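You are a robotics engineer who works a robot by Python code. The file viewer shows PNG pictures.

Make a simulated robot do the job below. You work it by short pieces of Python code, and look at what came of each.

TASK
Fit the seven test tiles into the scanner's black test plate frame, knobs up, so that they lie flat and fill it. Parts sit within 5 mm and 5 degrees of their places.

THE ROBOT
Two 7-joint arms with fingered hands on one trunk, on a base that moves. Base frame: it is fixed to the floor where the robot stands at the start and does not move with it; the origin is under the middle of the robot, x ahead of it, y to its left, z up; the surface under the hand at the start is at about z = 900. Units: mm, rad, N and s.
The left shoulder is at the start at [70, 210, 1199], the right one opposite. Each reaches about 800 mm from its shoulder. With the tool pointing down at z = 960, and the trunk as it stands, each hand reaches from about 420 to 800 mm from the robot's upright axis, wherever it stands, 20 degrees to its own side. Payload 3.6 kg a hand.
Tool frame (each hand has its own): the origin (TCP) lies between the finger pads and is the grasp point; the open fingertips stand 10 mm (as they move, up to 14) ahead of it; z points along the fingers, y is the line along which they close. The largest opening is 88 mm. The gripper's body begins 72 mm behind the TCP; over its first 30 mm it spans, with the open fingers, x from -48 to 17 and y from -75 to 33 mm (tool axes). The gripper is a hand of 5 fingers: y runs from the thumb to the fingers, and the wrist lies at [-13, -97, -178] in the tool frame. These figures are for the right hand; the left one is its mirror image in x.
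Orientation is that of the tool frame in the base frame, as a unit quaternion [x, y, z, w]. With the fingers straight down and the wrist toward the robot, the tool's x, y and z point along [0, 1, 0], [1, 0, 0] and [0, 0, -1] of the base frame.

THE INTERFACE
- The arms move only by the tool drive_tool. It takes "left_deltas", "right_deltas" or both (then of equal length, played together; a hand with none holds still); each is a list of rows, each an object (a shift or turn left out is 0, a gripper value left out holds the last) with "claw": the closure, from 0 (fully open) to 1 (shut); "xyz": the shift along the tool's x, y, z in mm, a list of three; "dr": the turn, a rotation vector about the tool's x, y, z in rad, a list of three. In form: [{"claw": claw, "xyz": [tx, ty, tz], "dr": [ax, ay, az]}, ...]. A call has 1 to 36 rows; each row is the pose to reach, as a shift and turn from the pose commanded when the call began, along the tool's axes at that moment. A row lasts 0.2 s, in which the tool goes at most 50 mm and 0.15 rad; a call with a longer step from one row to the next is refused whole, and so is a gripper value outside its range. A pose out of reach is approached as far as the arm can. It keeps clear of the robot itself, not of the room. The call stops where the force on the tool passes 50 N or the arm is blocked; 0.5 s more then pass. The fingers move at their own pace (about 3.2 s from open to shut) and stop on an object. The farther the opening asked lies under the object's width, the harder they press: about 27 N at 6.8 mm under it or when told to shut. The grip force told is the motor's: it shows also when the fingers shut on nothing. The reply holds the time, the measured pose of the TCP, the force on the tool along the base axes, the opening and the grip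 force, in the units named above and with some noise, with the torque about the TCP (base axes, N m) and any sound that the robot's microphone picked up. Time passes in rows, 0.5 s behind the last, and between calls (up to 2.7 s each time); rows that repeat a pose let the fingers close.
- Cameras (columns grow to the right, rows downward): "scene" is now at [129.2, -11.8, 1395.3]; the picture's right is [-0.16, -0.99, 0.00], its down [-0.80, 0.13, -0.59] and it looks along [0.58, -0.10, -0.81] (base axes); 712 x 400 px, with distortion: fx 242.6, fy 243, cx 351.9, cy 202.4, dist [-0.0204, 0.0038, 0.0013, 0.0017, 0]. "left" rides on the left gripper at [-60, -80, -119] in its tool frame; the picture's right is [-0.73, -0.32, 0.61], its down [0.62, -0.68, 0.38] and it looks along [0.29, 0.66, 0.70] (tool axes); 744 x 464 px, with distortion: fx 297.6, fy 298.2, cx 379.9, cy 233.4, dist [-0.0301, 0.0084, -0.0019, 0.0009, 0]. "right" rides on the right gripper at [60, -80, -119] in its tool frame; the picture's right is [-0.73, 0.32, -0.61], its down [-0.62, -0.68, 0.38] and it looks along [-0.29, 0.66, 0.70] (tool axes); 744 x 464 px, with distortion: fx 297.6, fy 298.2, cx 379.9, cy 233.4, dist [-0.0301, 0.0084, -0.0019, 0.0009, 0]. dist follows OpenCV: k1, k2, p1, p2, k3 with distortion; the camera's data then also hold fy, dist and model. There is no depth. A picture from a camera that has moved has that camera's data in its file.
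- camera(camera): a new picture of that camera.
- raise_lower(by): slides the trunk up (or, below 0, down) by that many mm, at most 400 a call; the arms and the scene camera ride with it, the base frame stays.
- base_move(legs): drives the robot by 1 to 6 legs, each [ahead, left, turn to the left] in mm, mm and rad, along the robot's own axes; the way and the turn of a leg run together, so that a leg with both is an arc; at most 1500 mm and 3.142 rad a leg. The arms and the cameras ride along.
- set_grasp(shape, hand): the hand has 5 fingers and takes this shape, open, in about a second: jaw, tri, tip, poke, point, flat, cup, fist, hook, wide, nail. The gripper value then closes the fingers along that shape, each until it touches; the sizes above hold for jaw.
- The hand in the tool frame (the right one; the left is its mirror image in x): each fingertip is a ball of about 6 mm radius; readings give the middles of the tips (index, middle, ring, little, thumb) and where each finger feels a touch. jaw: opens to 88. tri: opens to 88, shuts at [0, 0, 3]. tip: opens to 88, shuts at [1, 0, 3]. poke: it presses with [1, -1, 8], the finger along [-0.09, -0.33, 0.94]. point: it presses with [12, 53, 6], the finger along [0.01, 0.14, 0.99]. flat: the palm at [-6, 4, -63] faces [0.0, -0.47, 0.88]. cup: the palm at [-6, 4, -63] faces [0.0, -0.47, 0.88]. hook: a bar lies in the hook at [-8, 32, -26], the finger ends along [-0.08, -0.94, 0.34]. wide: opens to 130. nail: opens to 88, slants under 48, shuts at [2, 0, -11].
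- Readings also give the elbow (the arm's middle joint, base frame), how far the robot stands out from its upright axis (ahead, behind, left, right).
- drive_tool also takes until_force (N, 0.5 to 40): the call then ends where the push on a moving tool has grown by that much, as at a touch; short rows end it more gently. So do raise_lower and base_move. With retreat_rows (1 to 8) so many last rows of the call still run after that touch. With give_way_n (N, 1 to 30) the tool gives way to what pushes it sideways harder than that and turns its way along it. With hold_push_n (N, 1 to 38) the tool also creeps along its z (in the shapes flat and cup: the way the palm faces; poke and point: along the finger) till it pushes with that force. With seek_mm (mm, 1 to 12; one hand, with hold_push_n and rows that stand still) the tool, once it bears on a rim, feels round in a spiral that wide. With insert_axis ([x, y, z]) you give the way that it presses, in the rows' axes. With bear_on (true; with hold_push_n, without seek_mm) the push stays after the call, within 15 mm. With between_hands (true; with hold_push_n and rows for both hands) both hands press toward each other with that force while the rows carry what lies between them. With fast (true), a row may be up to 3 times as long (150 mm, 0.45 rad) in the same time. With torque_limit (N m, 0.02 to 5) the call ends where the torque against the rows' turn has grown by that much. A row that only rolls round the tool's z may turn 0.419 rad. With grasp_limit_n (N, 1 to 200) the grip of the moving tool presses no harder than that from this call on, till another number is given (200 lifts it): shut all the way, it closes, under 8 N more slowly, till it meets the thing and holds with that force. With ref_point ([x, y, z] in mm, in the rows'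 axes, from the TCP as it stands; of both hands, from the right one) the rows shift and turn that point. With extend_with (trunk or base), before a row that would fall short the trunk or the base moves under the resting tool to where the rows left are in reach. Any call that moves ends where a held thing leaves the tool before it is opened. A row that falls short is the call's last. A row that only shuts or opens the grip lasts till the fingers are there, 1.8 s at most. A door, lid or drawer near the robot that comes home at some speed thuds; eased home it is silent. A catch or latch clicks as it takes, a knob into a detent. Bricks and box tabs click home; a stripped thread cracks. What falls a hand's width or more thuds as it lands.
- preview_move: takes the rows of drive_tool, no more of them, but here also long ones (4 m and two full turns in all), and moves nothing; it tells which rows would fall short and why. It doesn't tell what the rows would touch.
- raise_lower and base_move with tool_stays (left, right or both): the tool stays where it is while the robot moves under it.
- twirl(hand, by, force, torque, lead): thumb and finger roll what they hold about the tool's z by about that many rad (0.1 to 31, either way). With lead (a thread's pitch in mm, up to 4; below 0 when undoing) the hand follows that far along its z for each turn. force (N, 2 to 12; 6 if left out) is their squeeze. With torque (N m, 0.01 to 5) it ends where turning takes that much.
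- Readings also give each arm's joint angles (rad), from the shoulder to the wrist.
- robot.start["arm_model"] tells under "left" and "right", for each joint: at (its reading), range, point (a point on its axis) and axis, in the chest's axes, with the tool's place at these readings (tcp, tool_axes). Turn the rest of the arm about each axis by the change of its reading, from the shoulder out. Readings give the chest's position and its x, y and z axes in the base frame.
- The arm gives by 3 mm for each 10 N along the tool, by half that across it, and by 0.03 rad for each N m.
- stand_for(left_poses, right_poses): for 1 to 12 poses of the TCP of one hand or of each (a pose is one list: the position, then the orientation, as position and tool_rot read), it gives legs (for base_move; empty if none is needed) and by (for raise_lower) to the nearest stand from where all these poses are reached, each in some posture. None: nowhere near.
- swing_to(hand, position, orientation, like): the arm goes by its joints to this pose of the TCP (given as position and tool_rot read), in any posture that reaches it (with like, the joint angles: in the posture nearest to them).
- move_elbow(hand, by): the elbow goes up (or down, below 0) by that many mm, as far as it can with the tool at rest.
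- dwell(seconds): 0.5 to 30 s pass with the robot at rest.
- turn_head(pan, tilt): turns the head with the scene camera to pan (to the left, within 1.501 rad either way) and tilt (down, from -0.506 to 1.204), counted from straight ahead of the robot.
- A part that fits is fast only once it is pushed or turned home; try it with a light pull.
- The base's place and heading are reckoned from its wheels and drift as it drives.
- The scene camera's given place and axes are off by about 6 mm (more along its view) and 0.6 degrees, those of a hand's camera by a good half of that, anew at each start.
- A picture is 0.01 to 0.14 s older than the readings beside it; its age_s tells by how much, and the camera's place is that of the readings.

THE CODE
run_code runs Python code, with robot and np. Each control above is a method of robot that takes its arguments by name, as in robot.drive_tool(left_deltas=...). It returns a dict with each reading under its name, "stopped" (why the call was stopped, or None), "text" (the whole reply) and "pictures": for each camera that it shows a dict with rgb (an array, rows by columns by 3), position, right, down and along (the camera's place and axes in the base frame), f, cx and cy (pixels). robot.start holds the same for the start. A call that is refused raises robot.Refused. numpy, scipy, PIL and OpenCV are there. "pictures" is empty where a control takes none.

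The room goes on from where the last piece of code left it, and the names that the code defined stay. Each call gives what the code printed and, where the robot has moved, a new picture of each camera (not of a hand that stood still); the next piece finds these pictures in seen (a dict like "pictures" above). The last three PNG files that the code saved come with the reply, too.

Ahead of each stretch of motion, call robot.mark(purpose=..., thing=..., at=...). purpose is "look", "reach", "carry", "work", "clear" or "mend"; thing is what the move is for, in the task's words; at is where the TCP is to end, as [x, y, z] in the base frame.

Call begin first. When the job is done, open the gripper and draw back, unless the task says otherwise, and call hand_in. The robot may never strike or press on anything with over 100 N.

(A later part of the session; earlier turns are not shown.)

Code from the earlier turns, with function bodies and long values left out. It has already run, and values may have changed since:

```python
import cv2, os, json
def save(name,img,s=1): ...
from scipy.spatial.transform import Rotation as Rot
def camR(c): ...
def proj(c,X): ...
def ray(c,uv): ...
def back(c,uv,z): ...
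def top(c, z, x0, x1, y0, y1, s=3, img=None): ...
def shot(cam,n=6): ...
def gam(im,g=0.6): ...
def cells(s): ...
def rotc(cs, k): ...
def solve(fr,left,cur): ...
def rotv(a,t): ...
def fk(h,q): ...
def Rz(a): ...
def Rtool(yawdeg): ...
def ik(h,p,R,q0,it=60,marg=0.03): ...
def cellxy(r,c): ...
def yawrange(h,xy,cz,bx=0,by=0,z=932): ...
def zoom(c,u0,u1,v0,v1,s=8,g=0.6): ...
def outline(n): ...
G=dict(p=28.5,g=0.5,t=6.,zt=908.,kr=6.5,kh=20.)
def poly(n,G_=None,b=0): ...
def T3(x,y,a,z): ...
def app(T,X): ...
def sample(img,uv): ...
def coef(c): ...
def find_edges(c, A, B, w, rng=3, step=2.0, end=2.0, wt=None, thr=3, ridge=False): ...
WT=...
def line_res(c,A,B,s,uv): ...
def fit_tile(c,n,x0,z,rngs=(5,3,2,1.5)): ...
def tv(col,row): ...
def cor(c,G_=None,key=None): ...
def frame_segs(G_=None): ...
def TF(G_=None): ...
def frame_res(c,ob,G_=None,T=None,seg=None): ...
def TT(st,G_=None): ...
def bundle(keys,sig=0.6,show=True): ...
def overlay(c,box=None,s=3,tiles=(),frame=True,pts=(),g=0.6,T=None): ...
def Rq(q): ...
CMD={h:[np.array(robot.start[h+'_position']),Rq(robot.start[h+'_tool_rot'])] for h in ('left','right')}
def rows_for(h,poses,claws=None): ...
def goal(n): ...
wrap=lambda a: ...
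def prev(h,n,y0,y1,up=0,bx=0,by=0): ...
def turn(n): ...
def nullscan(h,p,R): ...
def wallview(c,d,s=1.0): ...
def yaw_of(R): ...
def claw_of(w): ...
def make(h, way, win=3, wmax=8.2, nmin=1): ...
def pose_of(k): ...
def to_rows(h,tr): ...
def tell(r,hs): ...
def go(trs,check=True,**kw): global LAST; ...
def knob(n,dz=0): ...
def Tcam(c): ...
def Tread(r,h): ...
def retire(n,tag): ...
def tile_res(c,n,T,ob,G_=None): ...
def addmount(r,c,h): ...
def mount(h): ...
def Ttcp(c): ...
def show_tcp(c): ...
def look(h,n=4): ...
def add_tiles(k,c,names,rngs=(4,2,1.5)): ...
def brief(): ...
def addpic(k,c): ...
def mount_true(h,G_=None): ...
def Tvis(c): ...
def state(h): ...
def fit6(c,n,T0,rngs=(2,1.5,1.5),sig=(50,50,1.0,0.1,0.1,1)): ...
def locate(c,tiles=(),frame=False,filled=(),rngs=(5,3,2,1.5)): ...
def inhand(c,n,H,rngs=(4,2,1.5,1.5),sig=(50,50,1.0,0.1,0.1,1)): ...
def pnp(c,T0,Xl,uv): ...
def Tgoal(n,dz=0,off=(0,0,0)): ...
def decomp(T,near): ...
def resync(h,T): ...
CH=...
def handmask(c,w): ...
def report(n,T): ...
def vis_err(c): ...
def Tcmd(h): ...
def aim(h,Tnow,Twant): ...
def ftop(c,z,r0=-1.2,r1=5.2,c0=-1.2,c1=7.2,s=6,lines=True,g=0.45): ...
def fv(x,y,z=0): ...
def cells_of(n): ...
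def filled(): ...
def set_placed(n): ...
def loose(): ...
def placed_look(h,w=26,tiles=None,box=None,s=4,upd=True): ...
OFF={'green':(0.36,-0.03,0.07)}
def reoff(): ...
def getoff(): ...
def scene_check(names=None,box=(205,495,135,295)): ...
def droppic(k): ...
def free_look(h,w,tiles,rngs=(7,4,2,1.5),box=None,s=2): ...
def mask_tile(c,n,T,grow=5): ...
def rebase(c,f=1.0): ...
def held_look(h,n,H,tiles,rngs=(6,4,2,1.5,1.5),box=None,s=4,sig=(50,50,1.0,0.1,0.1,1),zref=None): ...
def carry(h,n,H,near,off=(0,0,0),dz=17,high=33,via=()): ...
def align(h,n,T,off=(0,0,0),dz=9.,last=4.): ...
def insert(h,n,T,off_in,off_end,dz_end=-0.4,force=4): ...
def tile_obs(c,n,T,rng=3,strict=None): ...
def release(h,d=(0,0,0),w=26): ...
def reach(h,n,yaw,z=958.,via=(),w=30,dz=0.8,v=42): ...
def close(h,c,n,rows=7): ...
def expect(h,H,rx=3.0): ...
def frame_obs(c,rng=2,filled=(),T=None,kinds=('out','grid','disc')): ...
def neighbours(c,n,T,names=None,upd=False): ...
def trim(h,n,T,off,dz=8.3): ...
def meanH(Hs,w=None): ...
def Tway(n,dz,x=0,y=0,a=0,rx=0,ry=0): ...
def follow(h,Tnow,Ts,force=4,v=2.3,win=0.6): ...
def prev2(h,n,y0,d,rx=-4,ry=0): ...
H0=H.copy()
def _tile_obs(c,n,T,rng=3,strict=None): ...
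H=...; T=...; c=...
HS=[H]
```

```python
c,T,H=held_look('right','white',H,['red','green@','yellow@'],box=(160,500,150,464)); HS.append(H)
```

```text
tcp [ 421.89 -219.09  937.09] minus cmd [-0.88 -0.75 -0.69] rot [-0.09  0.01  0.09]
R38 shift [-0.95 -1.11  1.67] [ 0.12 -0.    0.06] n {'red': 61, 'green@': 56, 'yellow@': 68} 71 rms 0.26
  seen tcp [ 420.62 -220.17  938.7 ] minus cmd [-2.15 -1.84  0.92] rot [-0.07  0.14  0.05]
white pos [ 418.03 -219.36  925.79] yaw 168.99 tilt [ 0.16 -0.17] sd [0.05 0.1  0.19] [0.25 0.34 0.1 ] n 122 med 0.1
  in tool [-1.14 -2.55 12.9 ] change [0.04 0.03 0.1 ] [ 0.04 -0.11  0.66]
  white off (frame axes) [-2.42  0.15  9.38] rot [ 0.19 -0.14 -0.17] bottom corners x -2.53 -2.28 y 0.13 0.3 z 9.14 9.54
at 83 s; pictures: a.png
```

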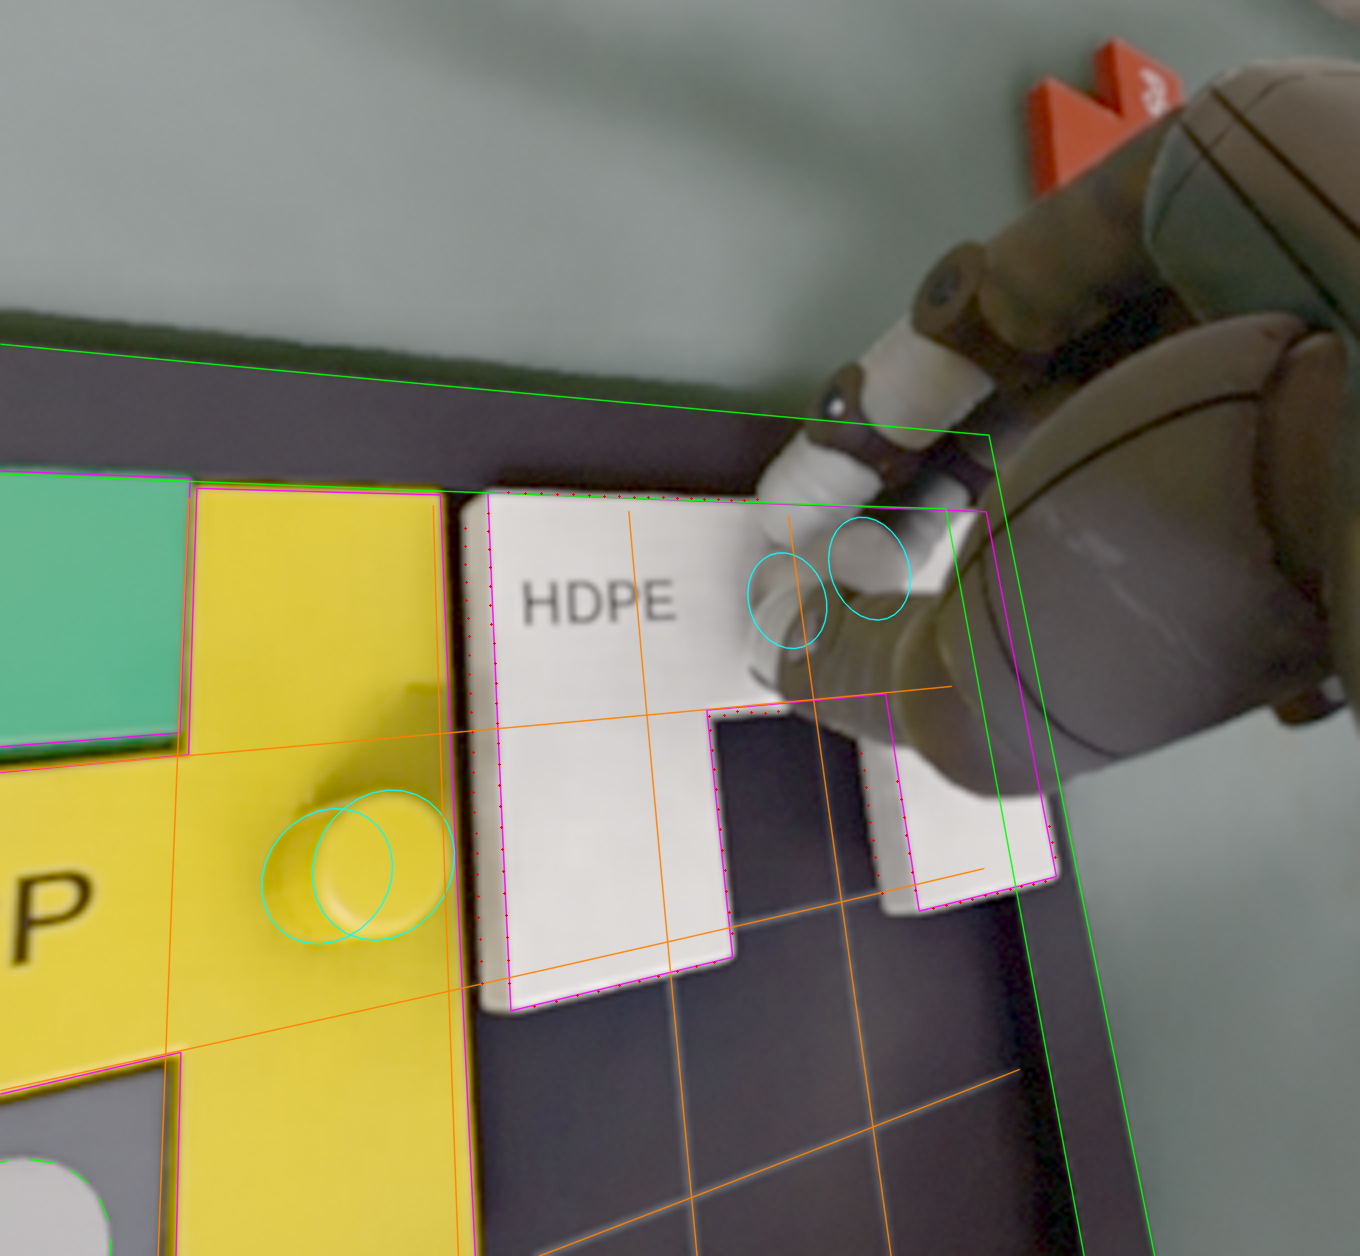

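```python
r=follow('right',T,[Tway('white',7.5,-2,0.35,0.1),Tway('white',2.5,-1.6,0.35,0.1),Tway('white',1.0,1.3,0.2,0),Tway('white',0.2,1.3,0.2,0)])
```

```text
right t 84.9 pos [425.0, -219.2, 929.1] err [-1.5 -0.3  0.5] yaw -46.8 roterr [ 0.01 -0.04 -0.15] F [-0.9, 0.1, 2.6] M [0.02, 0.02, 0.01] w 5.9 gf 6.3
   q [2.086, 0.567, -2.532, 2.3, 1.031, -1.342, 2.594] elbow [315.3, -361.8, 1310.3] chest [1.6, 0.8, 1198.6]
   stopped None {'right_touch': [[1.3, 1.6, 3.4], [-6.4, 5.5, 3.1], None, None, [-0.9, -7.2, 1.7]], "right joints allow a turn about the tool's z of": [0.873, -1.571]}
[[7.5, 3.7, 2.8], [-7.3, 8.2, 2.6], [-22.0, -4.2, -54.9], [-30.3, -5.0, -58.9], [-1.0, -12.1, 2.2]]
at 85 s; pictures: scene, right
```

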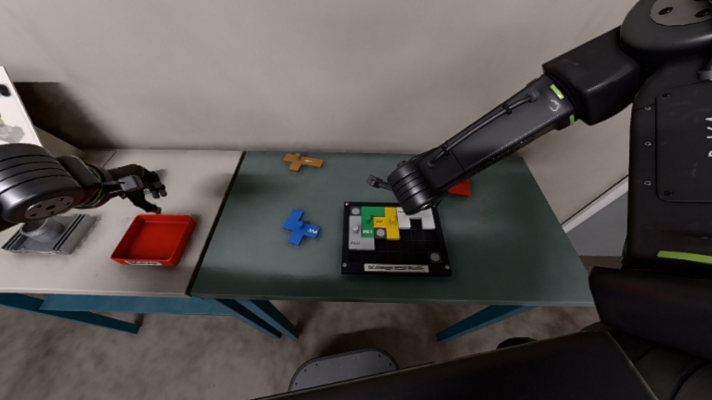

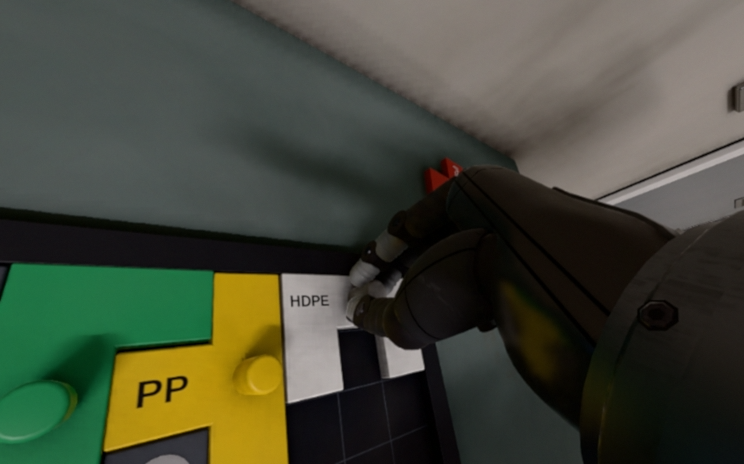

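```python
c,T,H=held_look('right','white',H,['red','green@','yellow@'],box=(160,500,150,464),rngs=(3,2,1.5,1.5))
```

```text
tcp [ 424.74 -218.7   928.19] minus cmd [-1.72  0.24 -0.39] rot [ 0.12 -0.07 -0.14]
R39 shift [-0.65 -1.59  1.42] [ 0.01 -0.04  0.05] n {'red': 48, 'green@': 52, 'yellow@': 53} 60 rms 0.27
  seen tcp [ 424.03 -220.38  929.69] minus cmd [-2.43 -1.44  1.11] rot [ 0.07 -0.03 -0.12]
white pos [ 421.24 -219.45  916.8 ] yaw 169.02 tilt [0.26 0.06] sd [0.05 0.12 0.19] [0.29 0.39 0.1 ] n 99 med 0.08
  in tool [-1.21 -2.78 12.88] change [-0.07 -0.22 -0.02] [ 0.25 -0.09 -0.04]
  white off (frame axes) [0.75 0.66 0.39] rot [ 0.25  0.11 -0.14] bottom corners x 0.64 0.84 y 0.66 0.79 z 0.18 0.65
at 85 s; pictures: a.png
```

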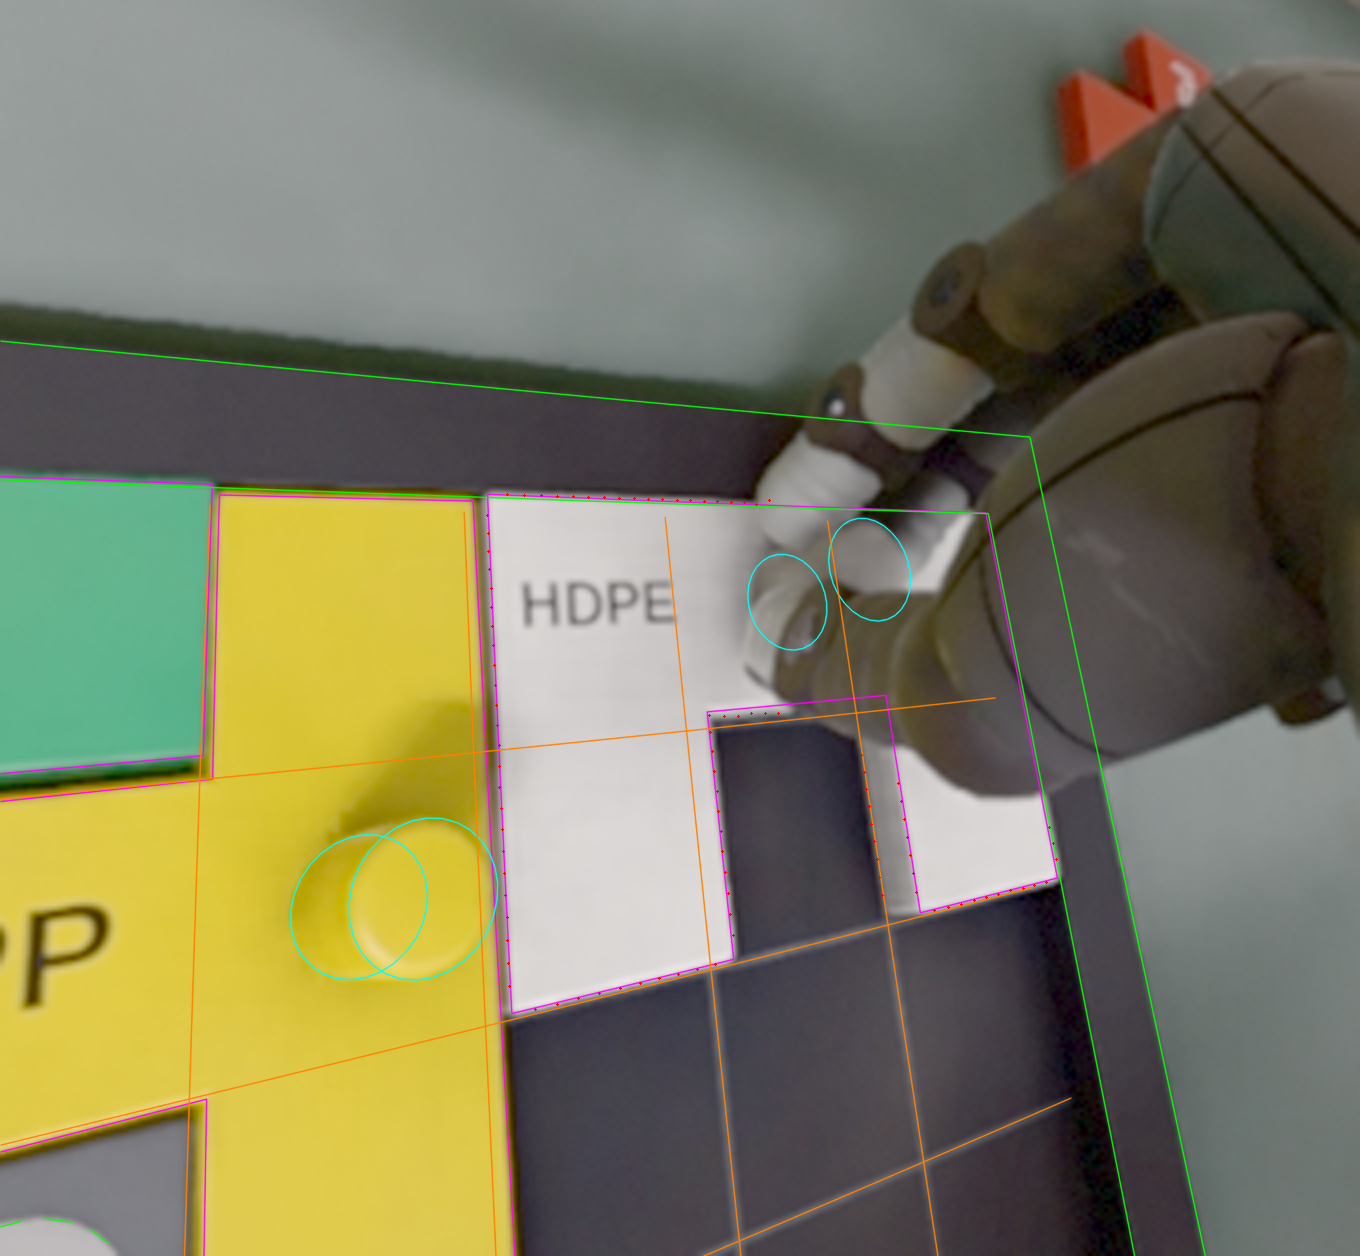

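```python
robot.mark(purpose='clear',thing='white test tile',at=[float(a) for a in CMD['right'][0]])
r=release('right',w=26)
```

```text
right t 86.8 pos [425.4, -219.8, 928.0] err [-1.1 -0.9 -0.6] yaw -46.8 roterr [ 0.01 -0.04 -0.15] F [0.0, -0.3, 0.2] M [-0.02, -0.02, 0.01] w 25.5 gf 0.1
   q [2.084, 0.569, -2.534, 2.3, 1.03, -1.342, 2.594] elbow [316.5, -363.0, 1310.4] chest [2.1, 0.7, 1198.6]
   stopped None {'left_mean force': [0.07, -0.13, -0.05], 'right_mean force': [-0.36, 0.09, 0.42], "right joints allow a turn about the tool's z of": [0.873, -1.571]}
at 87 s; pictures: scene, right
```

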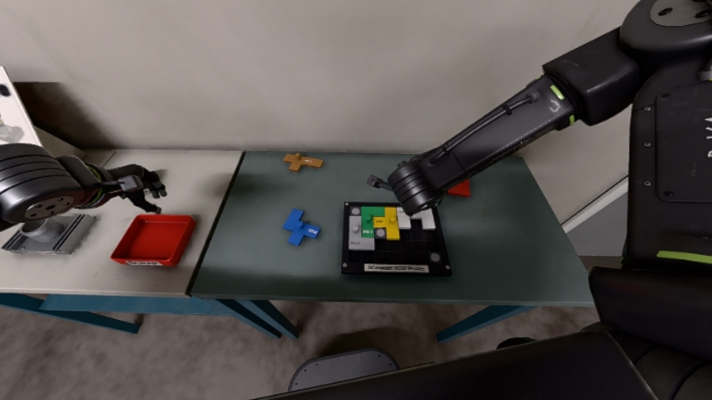

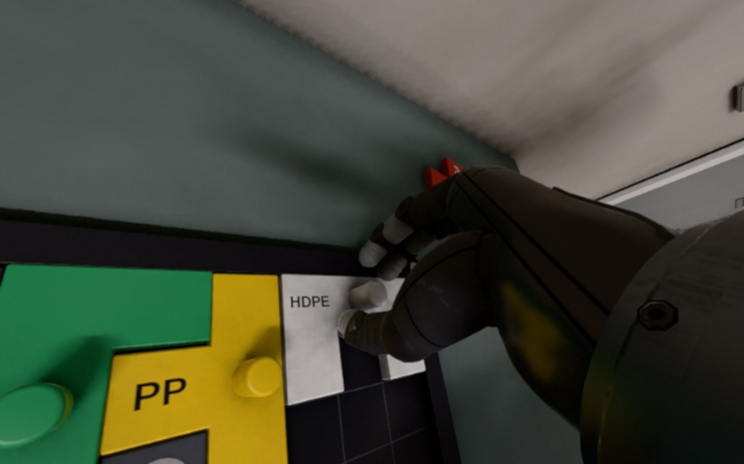

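```python
set_placed('white'); OFF['white']=(.7,.6,0); reoff(); c=placed_look('right',26,tiles=['red'],box=(160,500,150,464),upd=False)
print(turn('red'),turn('blue'),turn('brown'))
```

```text
tcp [ 423.75 -220.25  928.33] minus cmd [-2.71 -1.31 -0.26] rot [ 0.04 -0.07 -0.15]
R40 shift [ 0.62 -1.09  0.03] [-0.01  0.    0.05] n {'red': 45} 58 rms 0.18
  seen tcp [ 424.38 -221.35  928.37] minus cmd [-2.08 -2.41 -0.22] rot [ 0.03 -0.04 -0.11]
   green lies off [0.6  0.16] 0.3 n 49 edges 4 rms 0.4
   yellow lies off [0.01 0.68] 0.49 n 87 edges 7 rms 0.35
   white lies off [0.66 0.04] -0.15 n 87 edges 7 rms 0.11
100.41024205303643 -161.6429607837328 -167.74722556603461
at 87 s; pictures: a.png
```

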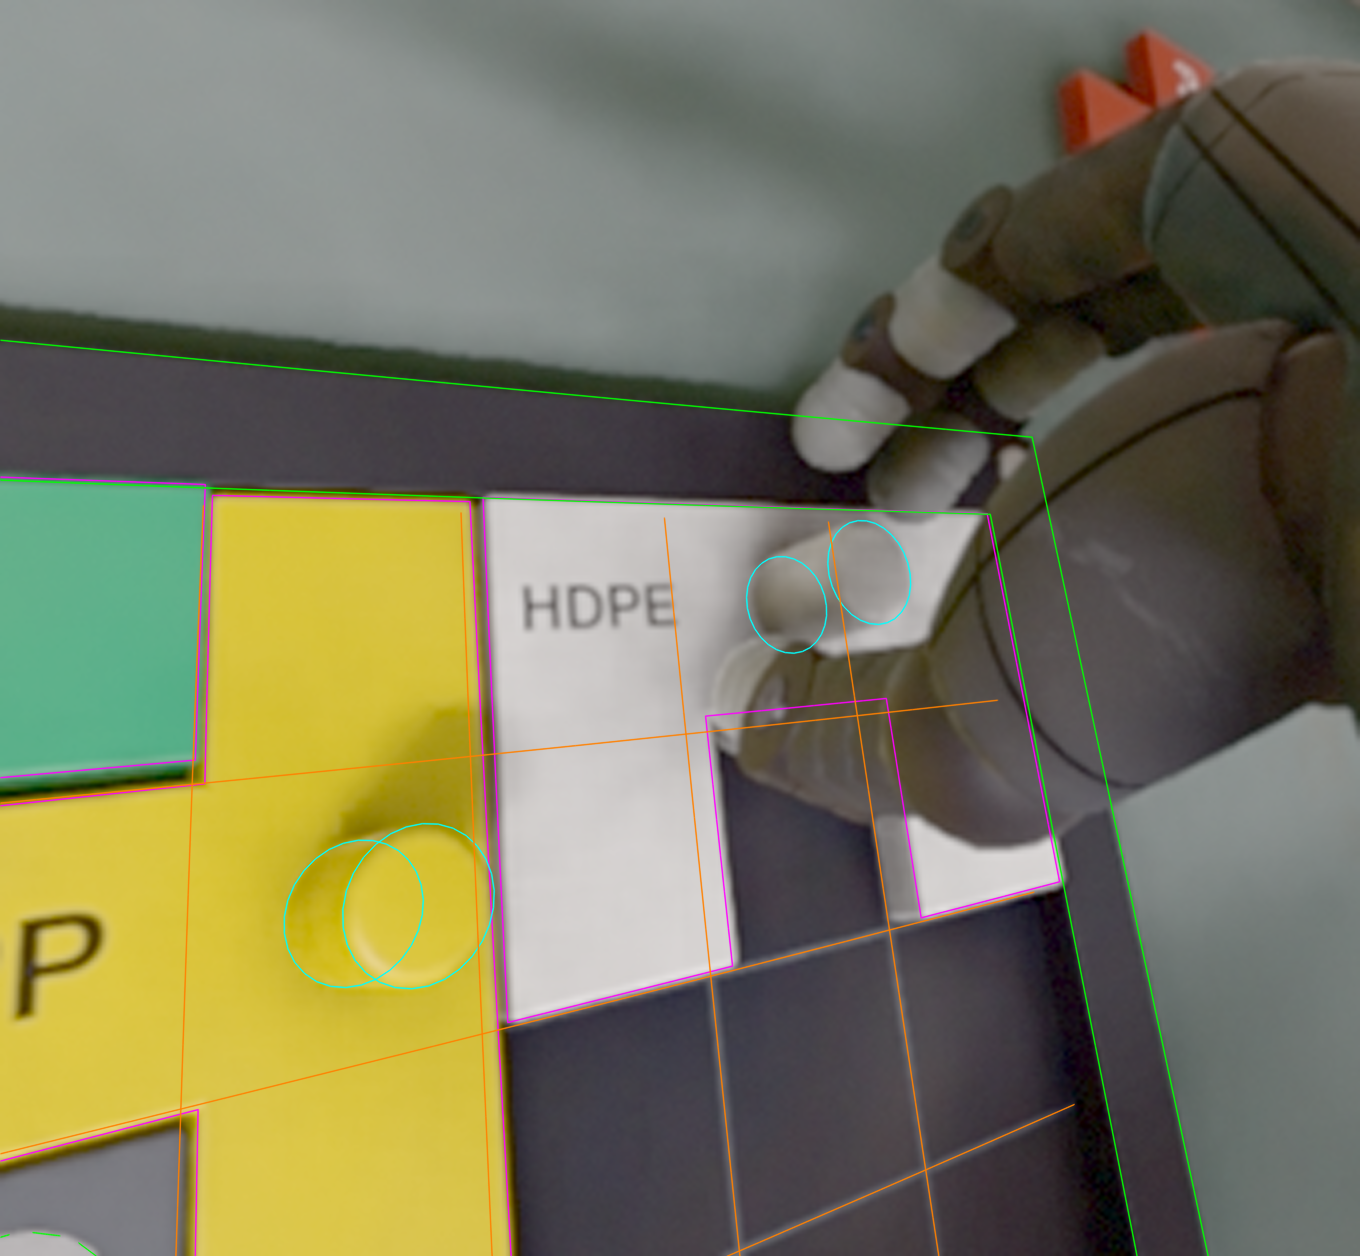

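```python
OFF['white']=(0.68,0.15,-0.15); reoff(); rebase(c,0.6)
trR=make('right',[dict(p=CMD['right'][0]+[0,0,32],v=15),dict(p=knob('red',70),yaw=-18,tilt=np.zeros(3),claw=claw_of(30),v=26)],win=2)
trL=reach('left','blue',48,z=962.,v=34)
r=go({'left':trL,'right':trR})
```

```text
14
left t 90.9 pos [427.3, 46.5, 925.2] err [ 0.5 -0.6  0.8] yaw 47.7 roterr [ 0.    0.   -0.31] F [0.0, -1.0, 0.0] M [0.03, -0.02, 0.03] w 29.6 gf 0.0
   q [2.039, -0.014, -2.332, 2.005, 1.445, -1.297, 2.758] elbow [353.1, 186.7, 1320.8] chest [2.0, -1.6, 1197.6]
right t 90.9 pos [494.1, -380.6, 990.5] err [ 0.7  0.9 -3.1] yaw -18.4 roterr [ 0.    0.   -0.39] F [0.3, -0.1, -0.4] M [-0.03, 0.0, 0.04] w 28.9 gf 0.0
   q [2.124, 1.384, -2.267, 2.058, 0.988, -1.065, 1.168] elbow [146.1, -508.4, 1221.3] chest [2.0, -1.6, 1197.6]
   stopped None {"left joints allow a turn about the tool's z of": [1.92, -0.873], "right joints allow a turn about the tool's z of": [0.873, -2.094]}
at 91 s; pictures: scene, right, left
```

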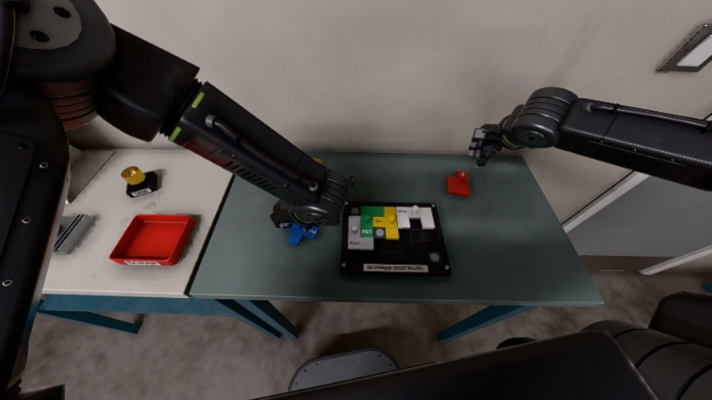

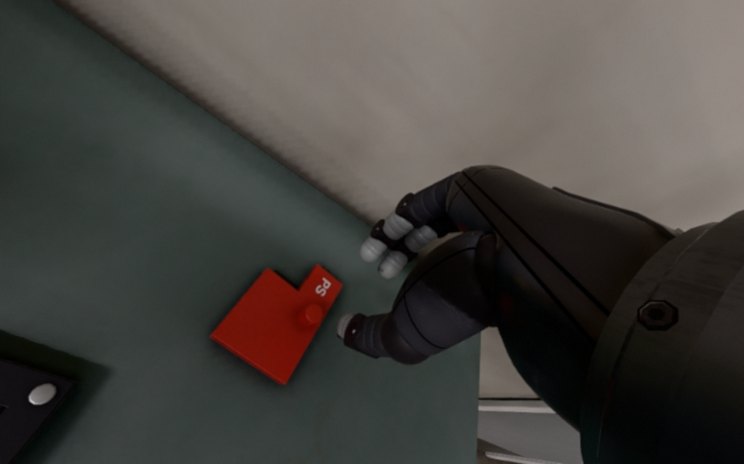

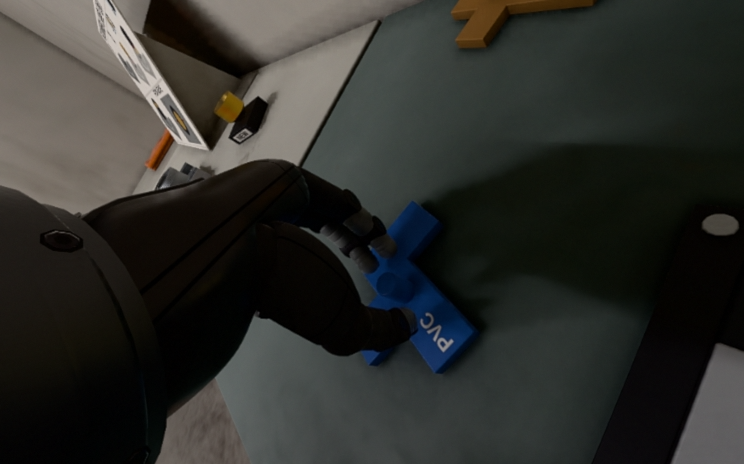

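```python
c=free_look('left',30,['blue','brown'],rngs=(9,6,4,2,1.5)); print('tile in tool',(np.linalg.inv(Tvis(c))@TT('blue'))[:3,3])
x,ob,e=fit_tile(cor(c),'blue',[G['blue'+a] for a in 'xya'],TT('blue')[2,3],(3,2,1.5)); print(x-[G['blue'+a] for a in 'xya'],len(ob),e)
```

```text
tcp [426.97  47.87 924.48] minus cmd [0.13 0.82 0.12] rot [ 0.09 -0.01 -0.29]
L41 shift [ 0.16 -0.63  0.03] [-0.01 -0.06 -0.04] n {'blue': 103, 'brown': 103} 16 rms 0.15
  seen tcp [427.21  47.15 924.45] minus cmd [0.36 0.1  0.09] rot [ 0.05  0.   -0.35]
tile in tool [ 0.1887 -0.3218 13.8891]
[-0.0255 -0.026   0.0018] 103 0.18103775452671092
at 91 s; pictures: a.png
```

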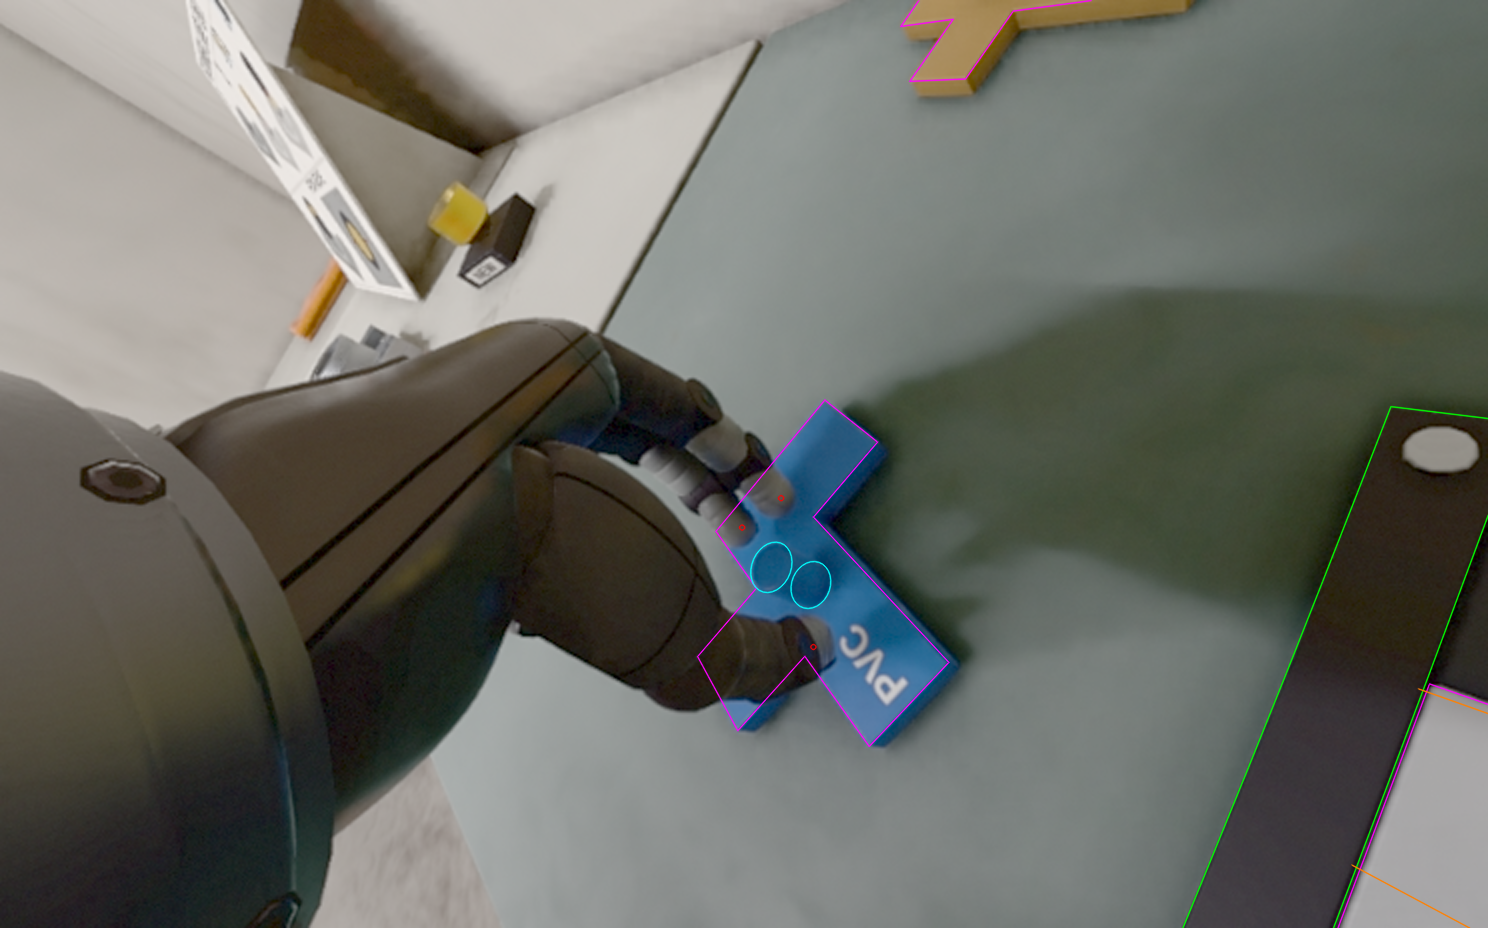

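```python
r=close('left',c,'blue')
```

```text
left t 93.7 pos [427.3, 46.4, 925.1] err [ 0.3 -0.8  1.1] yaw 47.7 roterr [ 0.    0.   -0.31] F [0.2, -0.5, 0.3] M [0.02, -0.01, -0.02] w 5.0 gf 5.3
   q [2.039, -0.016, -2.332, 2.005, 1.445, -1.297, 2.758] elbow [353.1, 186.7, 1320.8] chest [2.0, -1.6, 1197.6]
   stopped None {'left_mean force': [0.21, -0.25, 0.18], 'left_touch': [[-5.1, 1.8, 3.1], [4.8, 4.3, 3.2], None, None, [-0.1, -6.8, 1.8]], 'right_mean force': [-0.01, -0.09, -0.13], "left joints allow a turn about the tool's z of": [1.92, -0.873]}
[[-7.6, 4.1, 3.0], [6.9, 7.3, 2.5], [20.4, -4.2, -52.7], [30.2, -4.3, -58.4], [-0.3, -12.2, 2.2]]
at 94 s; pictures: scene, left
```

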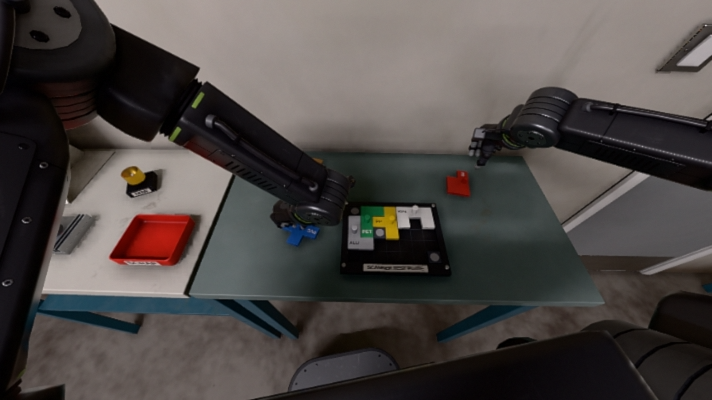

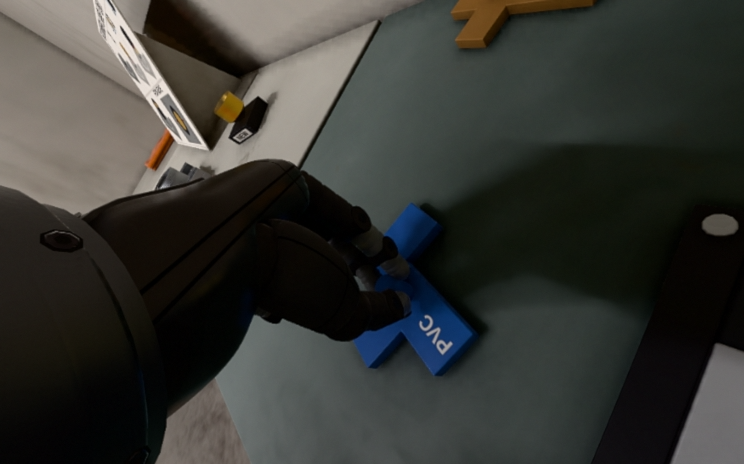

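```python
c,T,H=held_look('left','blue',None,['brown']); H0=H.copy()
```

```text
tcp [427.    47.73 924.39] minus cmd [0.02 0.55 0.42] rot [ 0.08 -0.02 -0.29]
L42 shift [ 0.37 -0.71 -0.09] [-0.01 -0.04 -0.01] n {'brown': 103} 16 rms 0.15
  seen tcp [427.43  46.96 924.25] minus cmd [ 0.45 -0.22  0.29] rot [ 0.05 -0.02 -0.31]
blue pos [427.25  48.89 910.48] yaw -28.72 tilt [1.   4.18] sd [0.06 0.15 0.25] [0.36 0.31 0.15] n 94 med 0.21
  in tool [ 1.43  1.29 13.78] change [0.94 1.63 0.08] [ 2.06  3.77 -0.51]
at 94 s; pictures: a.png
```

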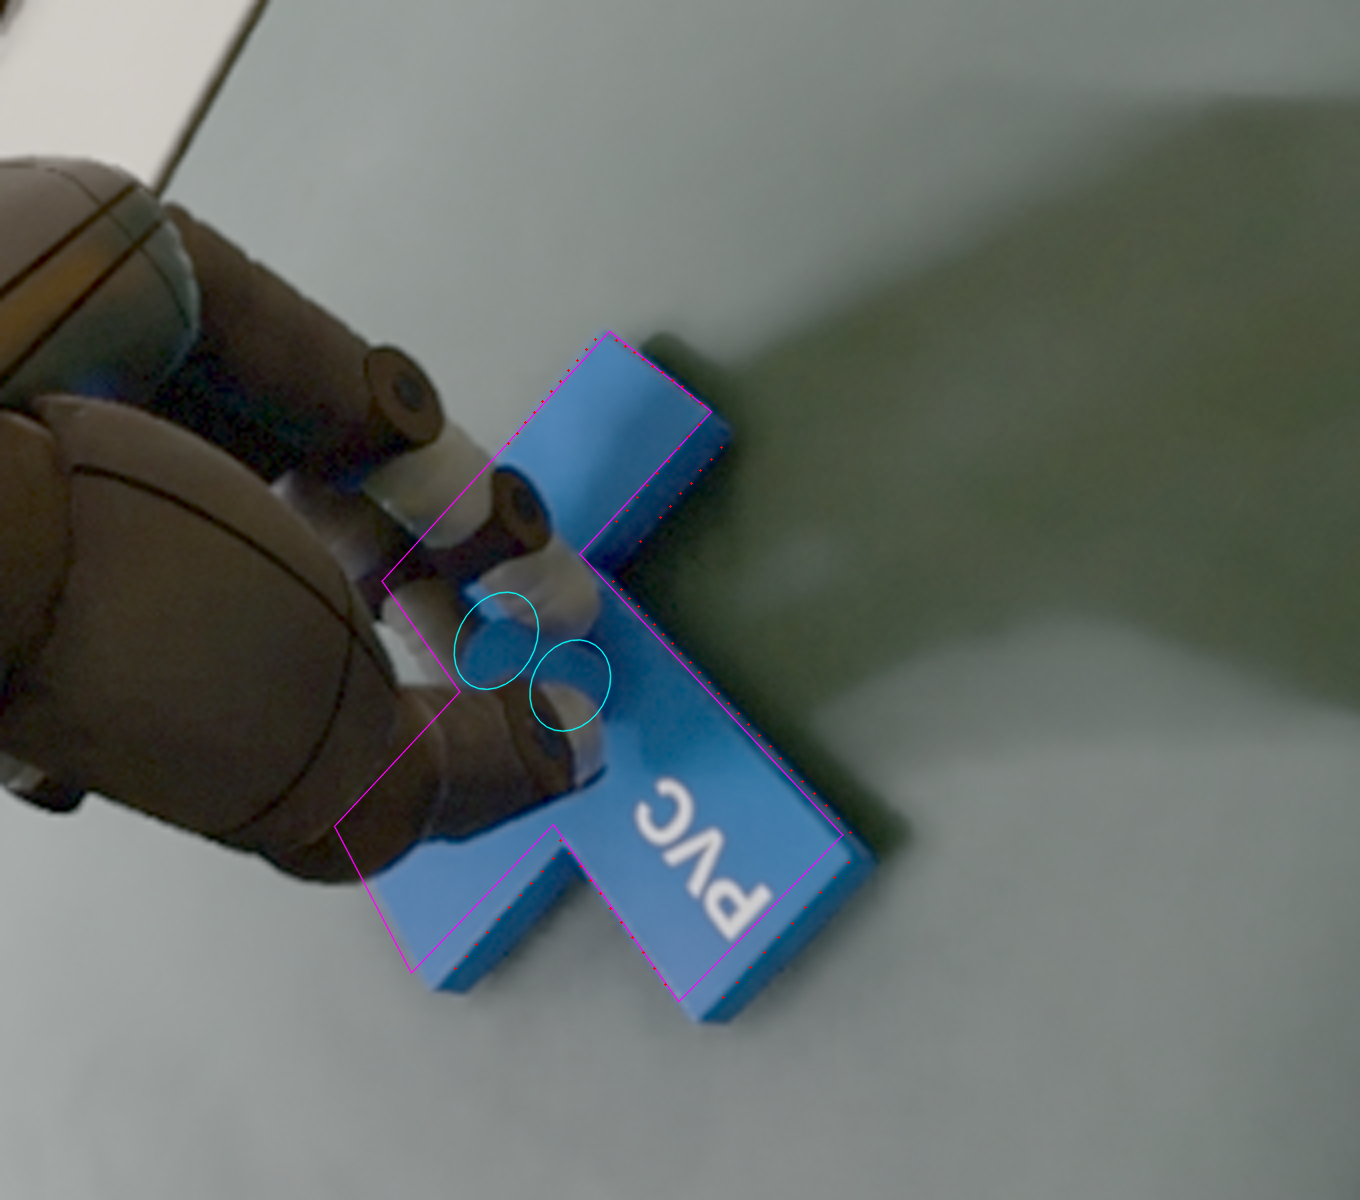

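```python
import io, contextlib
MODE=[0]
_tile_obs_sil=_tile_obs
def _tile_obs(c,n,T,rng=3,strict=None):
    if MODE[0]==0 or rng<=2: return _tile_obs_sil(c,n,T,rng,strict)
    Pw=app(T,poly(n)); ob=[]; nm=n.rstrip('0123456789@')
    for i in range(len(Pw)):
        A,B=Pw[i],Pw[(i+1)%len(Pw)]; w=np.cross(T[:3,2],B-A); w/=np.linalg.norm(w); vis=(c['position']-(A+B)/2)@w<0
        uv,s=find_edges(c,A,B,w,rng,wt=WT[nm] if vis else CH[nm],end=2.5,thr=2)
        ob+=[(i,ss,u[0],u[1],0,0) for u,ss in zip(uv,s)]
    return np.array(ob).reshape(-1,6)
def inhand(c,n,H,rngs=(4,2,1.5,1.5),sig=(50,50,1.0,0.1,0.1,1)):
    best=None; cc=cor(c)
    for mode,rg in ((0,rngs),(1,rngs),(0,(2,2,2,1.5,1.5))):
        MODE[0]=mode; buf=io.StringIO()
        try:
            with contextlib.redirect_stdout(buf): T,ob=fit6(cc,n,Tvis(c)@H,rg,sig)
        except Exception as ex: continue
        sc=int((np.abs(tile_res(cc,n,T,ob))<0.4).sum())
        if best is None or sc>best[0]: best=(sc,T,ob,buf.getvalue())
    MODE[0]=0; sc,T,ob,txt=best; print(txt.strip(),'inliers',sc); H2=np.linalg.inv(Tvis(c))@T
    print('  in tool',H2[:3,3].round(2),'change',(H2-H)[:3,3].round(2),np.degrees(Rot.from_matrix(H2[:3,:3]@H[:3,:3].T).as_rotvec()).round(2)); return T,H2,ob
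c,T,H=held_look('left','blue',None,['brown']); H0=H.copy()
```

```text
tcp [427.    47.7  924.41] minus cmd [0.03 0.52 0.44] rot [ 0.08 -0.02 -0.29]
L43 shift [ 0.38 -0.71 -0.09] [-0.01 -0.04 -0.01] n {'brown': 103} 16 rms 0.14
  seen tcp [427.43  46.93 924.27] minus cmd [ 0.46 -0.25  0.3 ] rot [ 0.05 -0.02 -0.31]
blue pos [425.73  46.81 910.77] yaw -28.74 tilt [-0.18  0.21] sd [0.04 0.11 0.17] [0.23 0.18 0.12] n 124 med 0.07 inliers 119
  in tool [ 1.17 -1.25 13.5 ] change [ 0.66 -0.93 -0.21] [ 0.27  0.04 -0.46]
at 94 s; pictures: a.png
```

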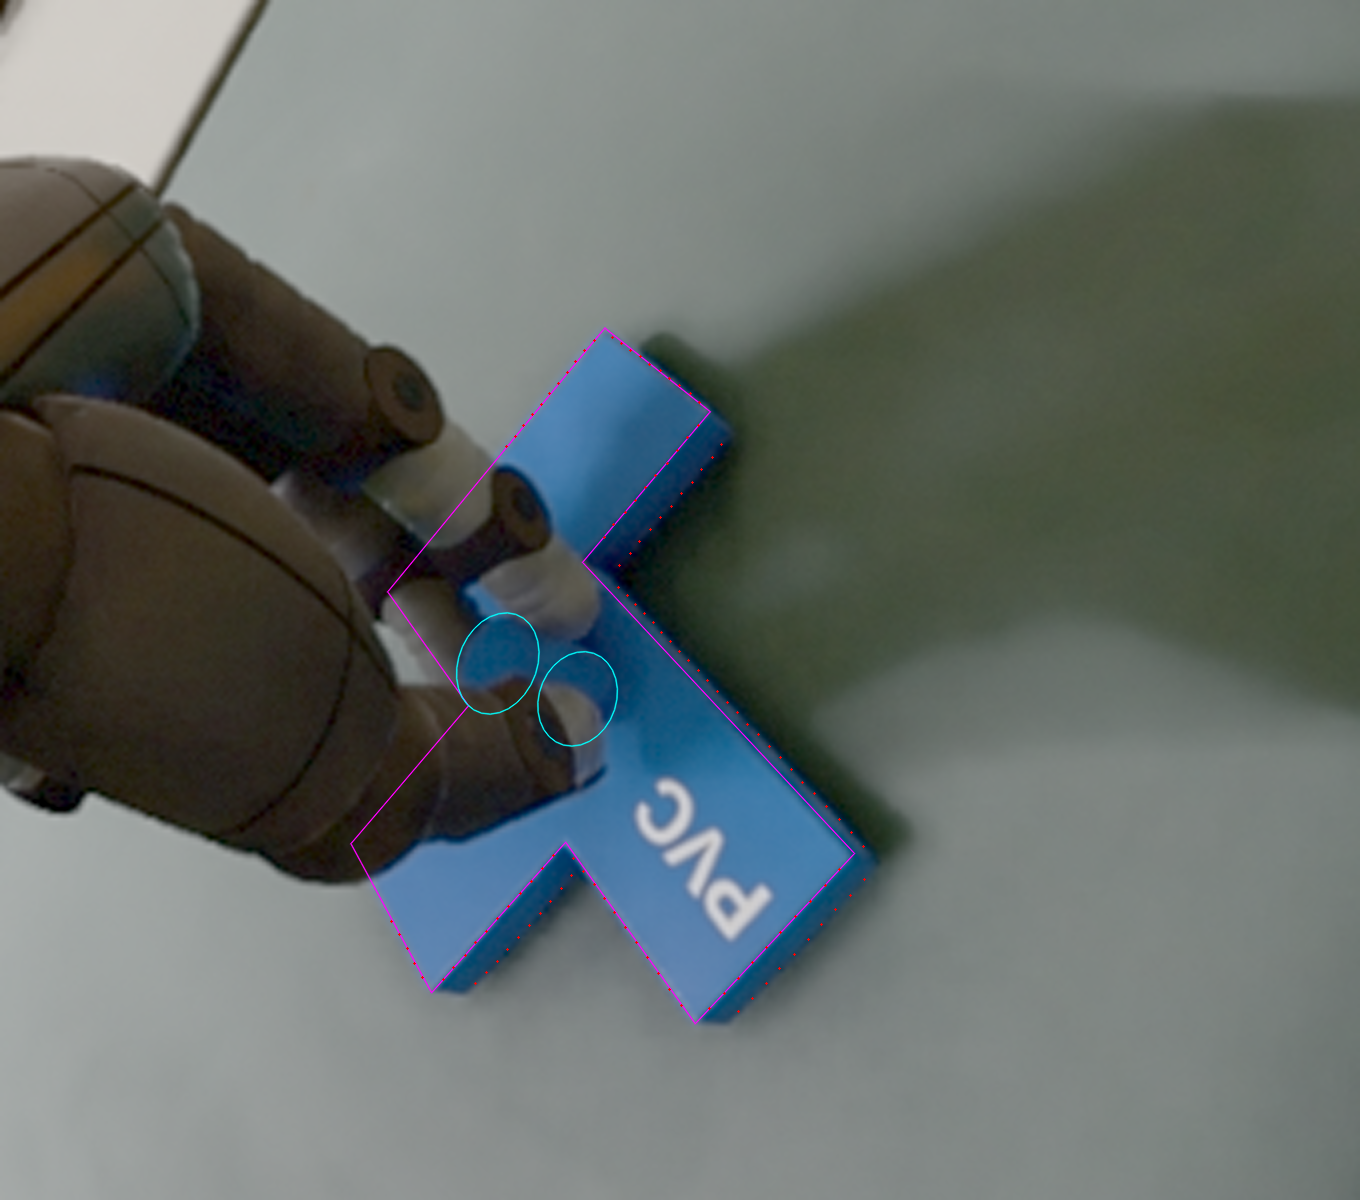

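```python
H=expect('left',H)
r=carry('left','blue',H,-114,(0,0,0),dz=19,high=38)
```

```text
{'p': array([ 364.026 , -209.9558,  947.9156]), 'yaw': np.float64(-114.41267673311037), 'tilt': array([-0.0527,  0.0243,  0.    ])}
28
left t 99.7 pos [365.4, -211.6, 946.6] err [ 1.4 -1.6 -1.3] yaw -114.3 roterr [-0.08 -0.01  0.15] F [0.2, -0.9, -0.1] M [0.04, -0.01, -0.01] w 5.3 gf 7.9
   q [1.433, -0.031, -1.665, 1.468, 1.845, -0.862, -0.649] elbow [371.1, 171.5, 1153.2] chest [2.2, -2.1, 1198.0]
   stopped None {'left_touch': [[-5.4, 2.9, 3.4], [4.8, 4.9, 3.3], None, None, [-0.5, -7.2, 1.4]], "left joints allow a turn about the tool's z of": [0.873, -2.094]}
[[-8.3, 4.4, 2.4], [6.9, 6.5, 2.8], [21.6, -4.5, -54.5], [31.1, -5.8, -59.2], [-1.0, -10.7, 2.3]]
at 100 s; pictures: scene, left
```

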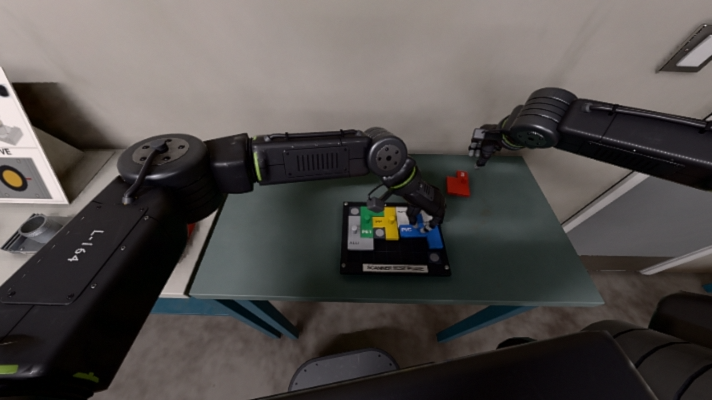

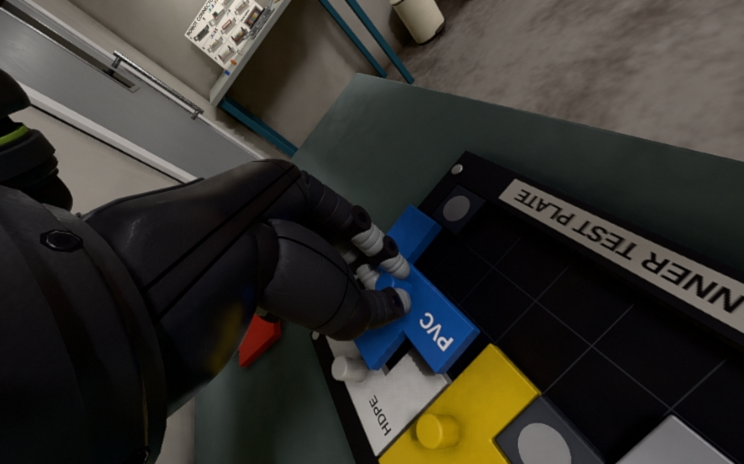

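```python
LB=(260,620,130,464)
c,T,H=held_look('left','blue',H,[],rngs=(8,6,4,2,1.5,1.5),box=LB); neighbours(c,'blue',T); HS=[H]
```

```text
tcp [ 365.26 -212.02  945.58] minus cmd [ 1.23 -2.06 -2.33] rot [-0.21  0.02  0.25]
L44 shift [-0.63  1.98  1.21] [-0.02 -0.03 -0.01] n {} 161 rms 0.17
  seen tcp [ 364.53 -210.03  946.76] minus cmd [ 0.5  -0.07 -1.16] rot [-0.2   0.04  0.22]
blue pos [ 365.26 -209.49  933.61] yaw 171.76 tilt [0.17 0.99] sd [0.05 0.15 0.2 ] [0.22 0.18 0.11] n 124 med 0.1 inliers 118
  in tool [ 0.45 -1.59 13.08] change [-0.72  0.2   0.66] [-0.03 -0.88 -2.44]
  blue off (frame axes) [-0.26 -0.08 17.2 ] rot [-0.   1.   2.6] bottom corners x -2.27 1.55 y -1.95 1.8 z 16.47 17.91
   yellow lies off [-0.07  0.82] 0.45 n 57 edges [0, 1, 2, 3] rms 0.22 had [0.01 0.67 0.56]
   white lies off [0.92 0.17] 0.04 n 57 edges [0, 1, 2, 3, 7] rms 0.08 had [ 0.68  0.15 -0.15]
at 100 s; pictures: a.png
```

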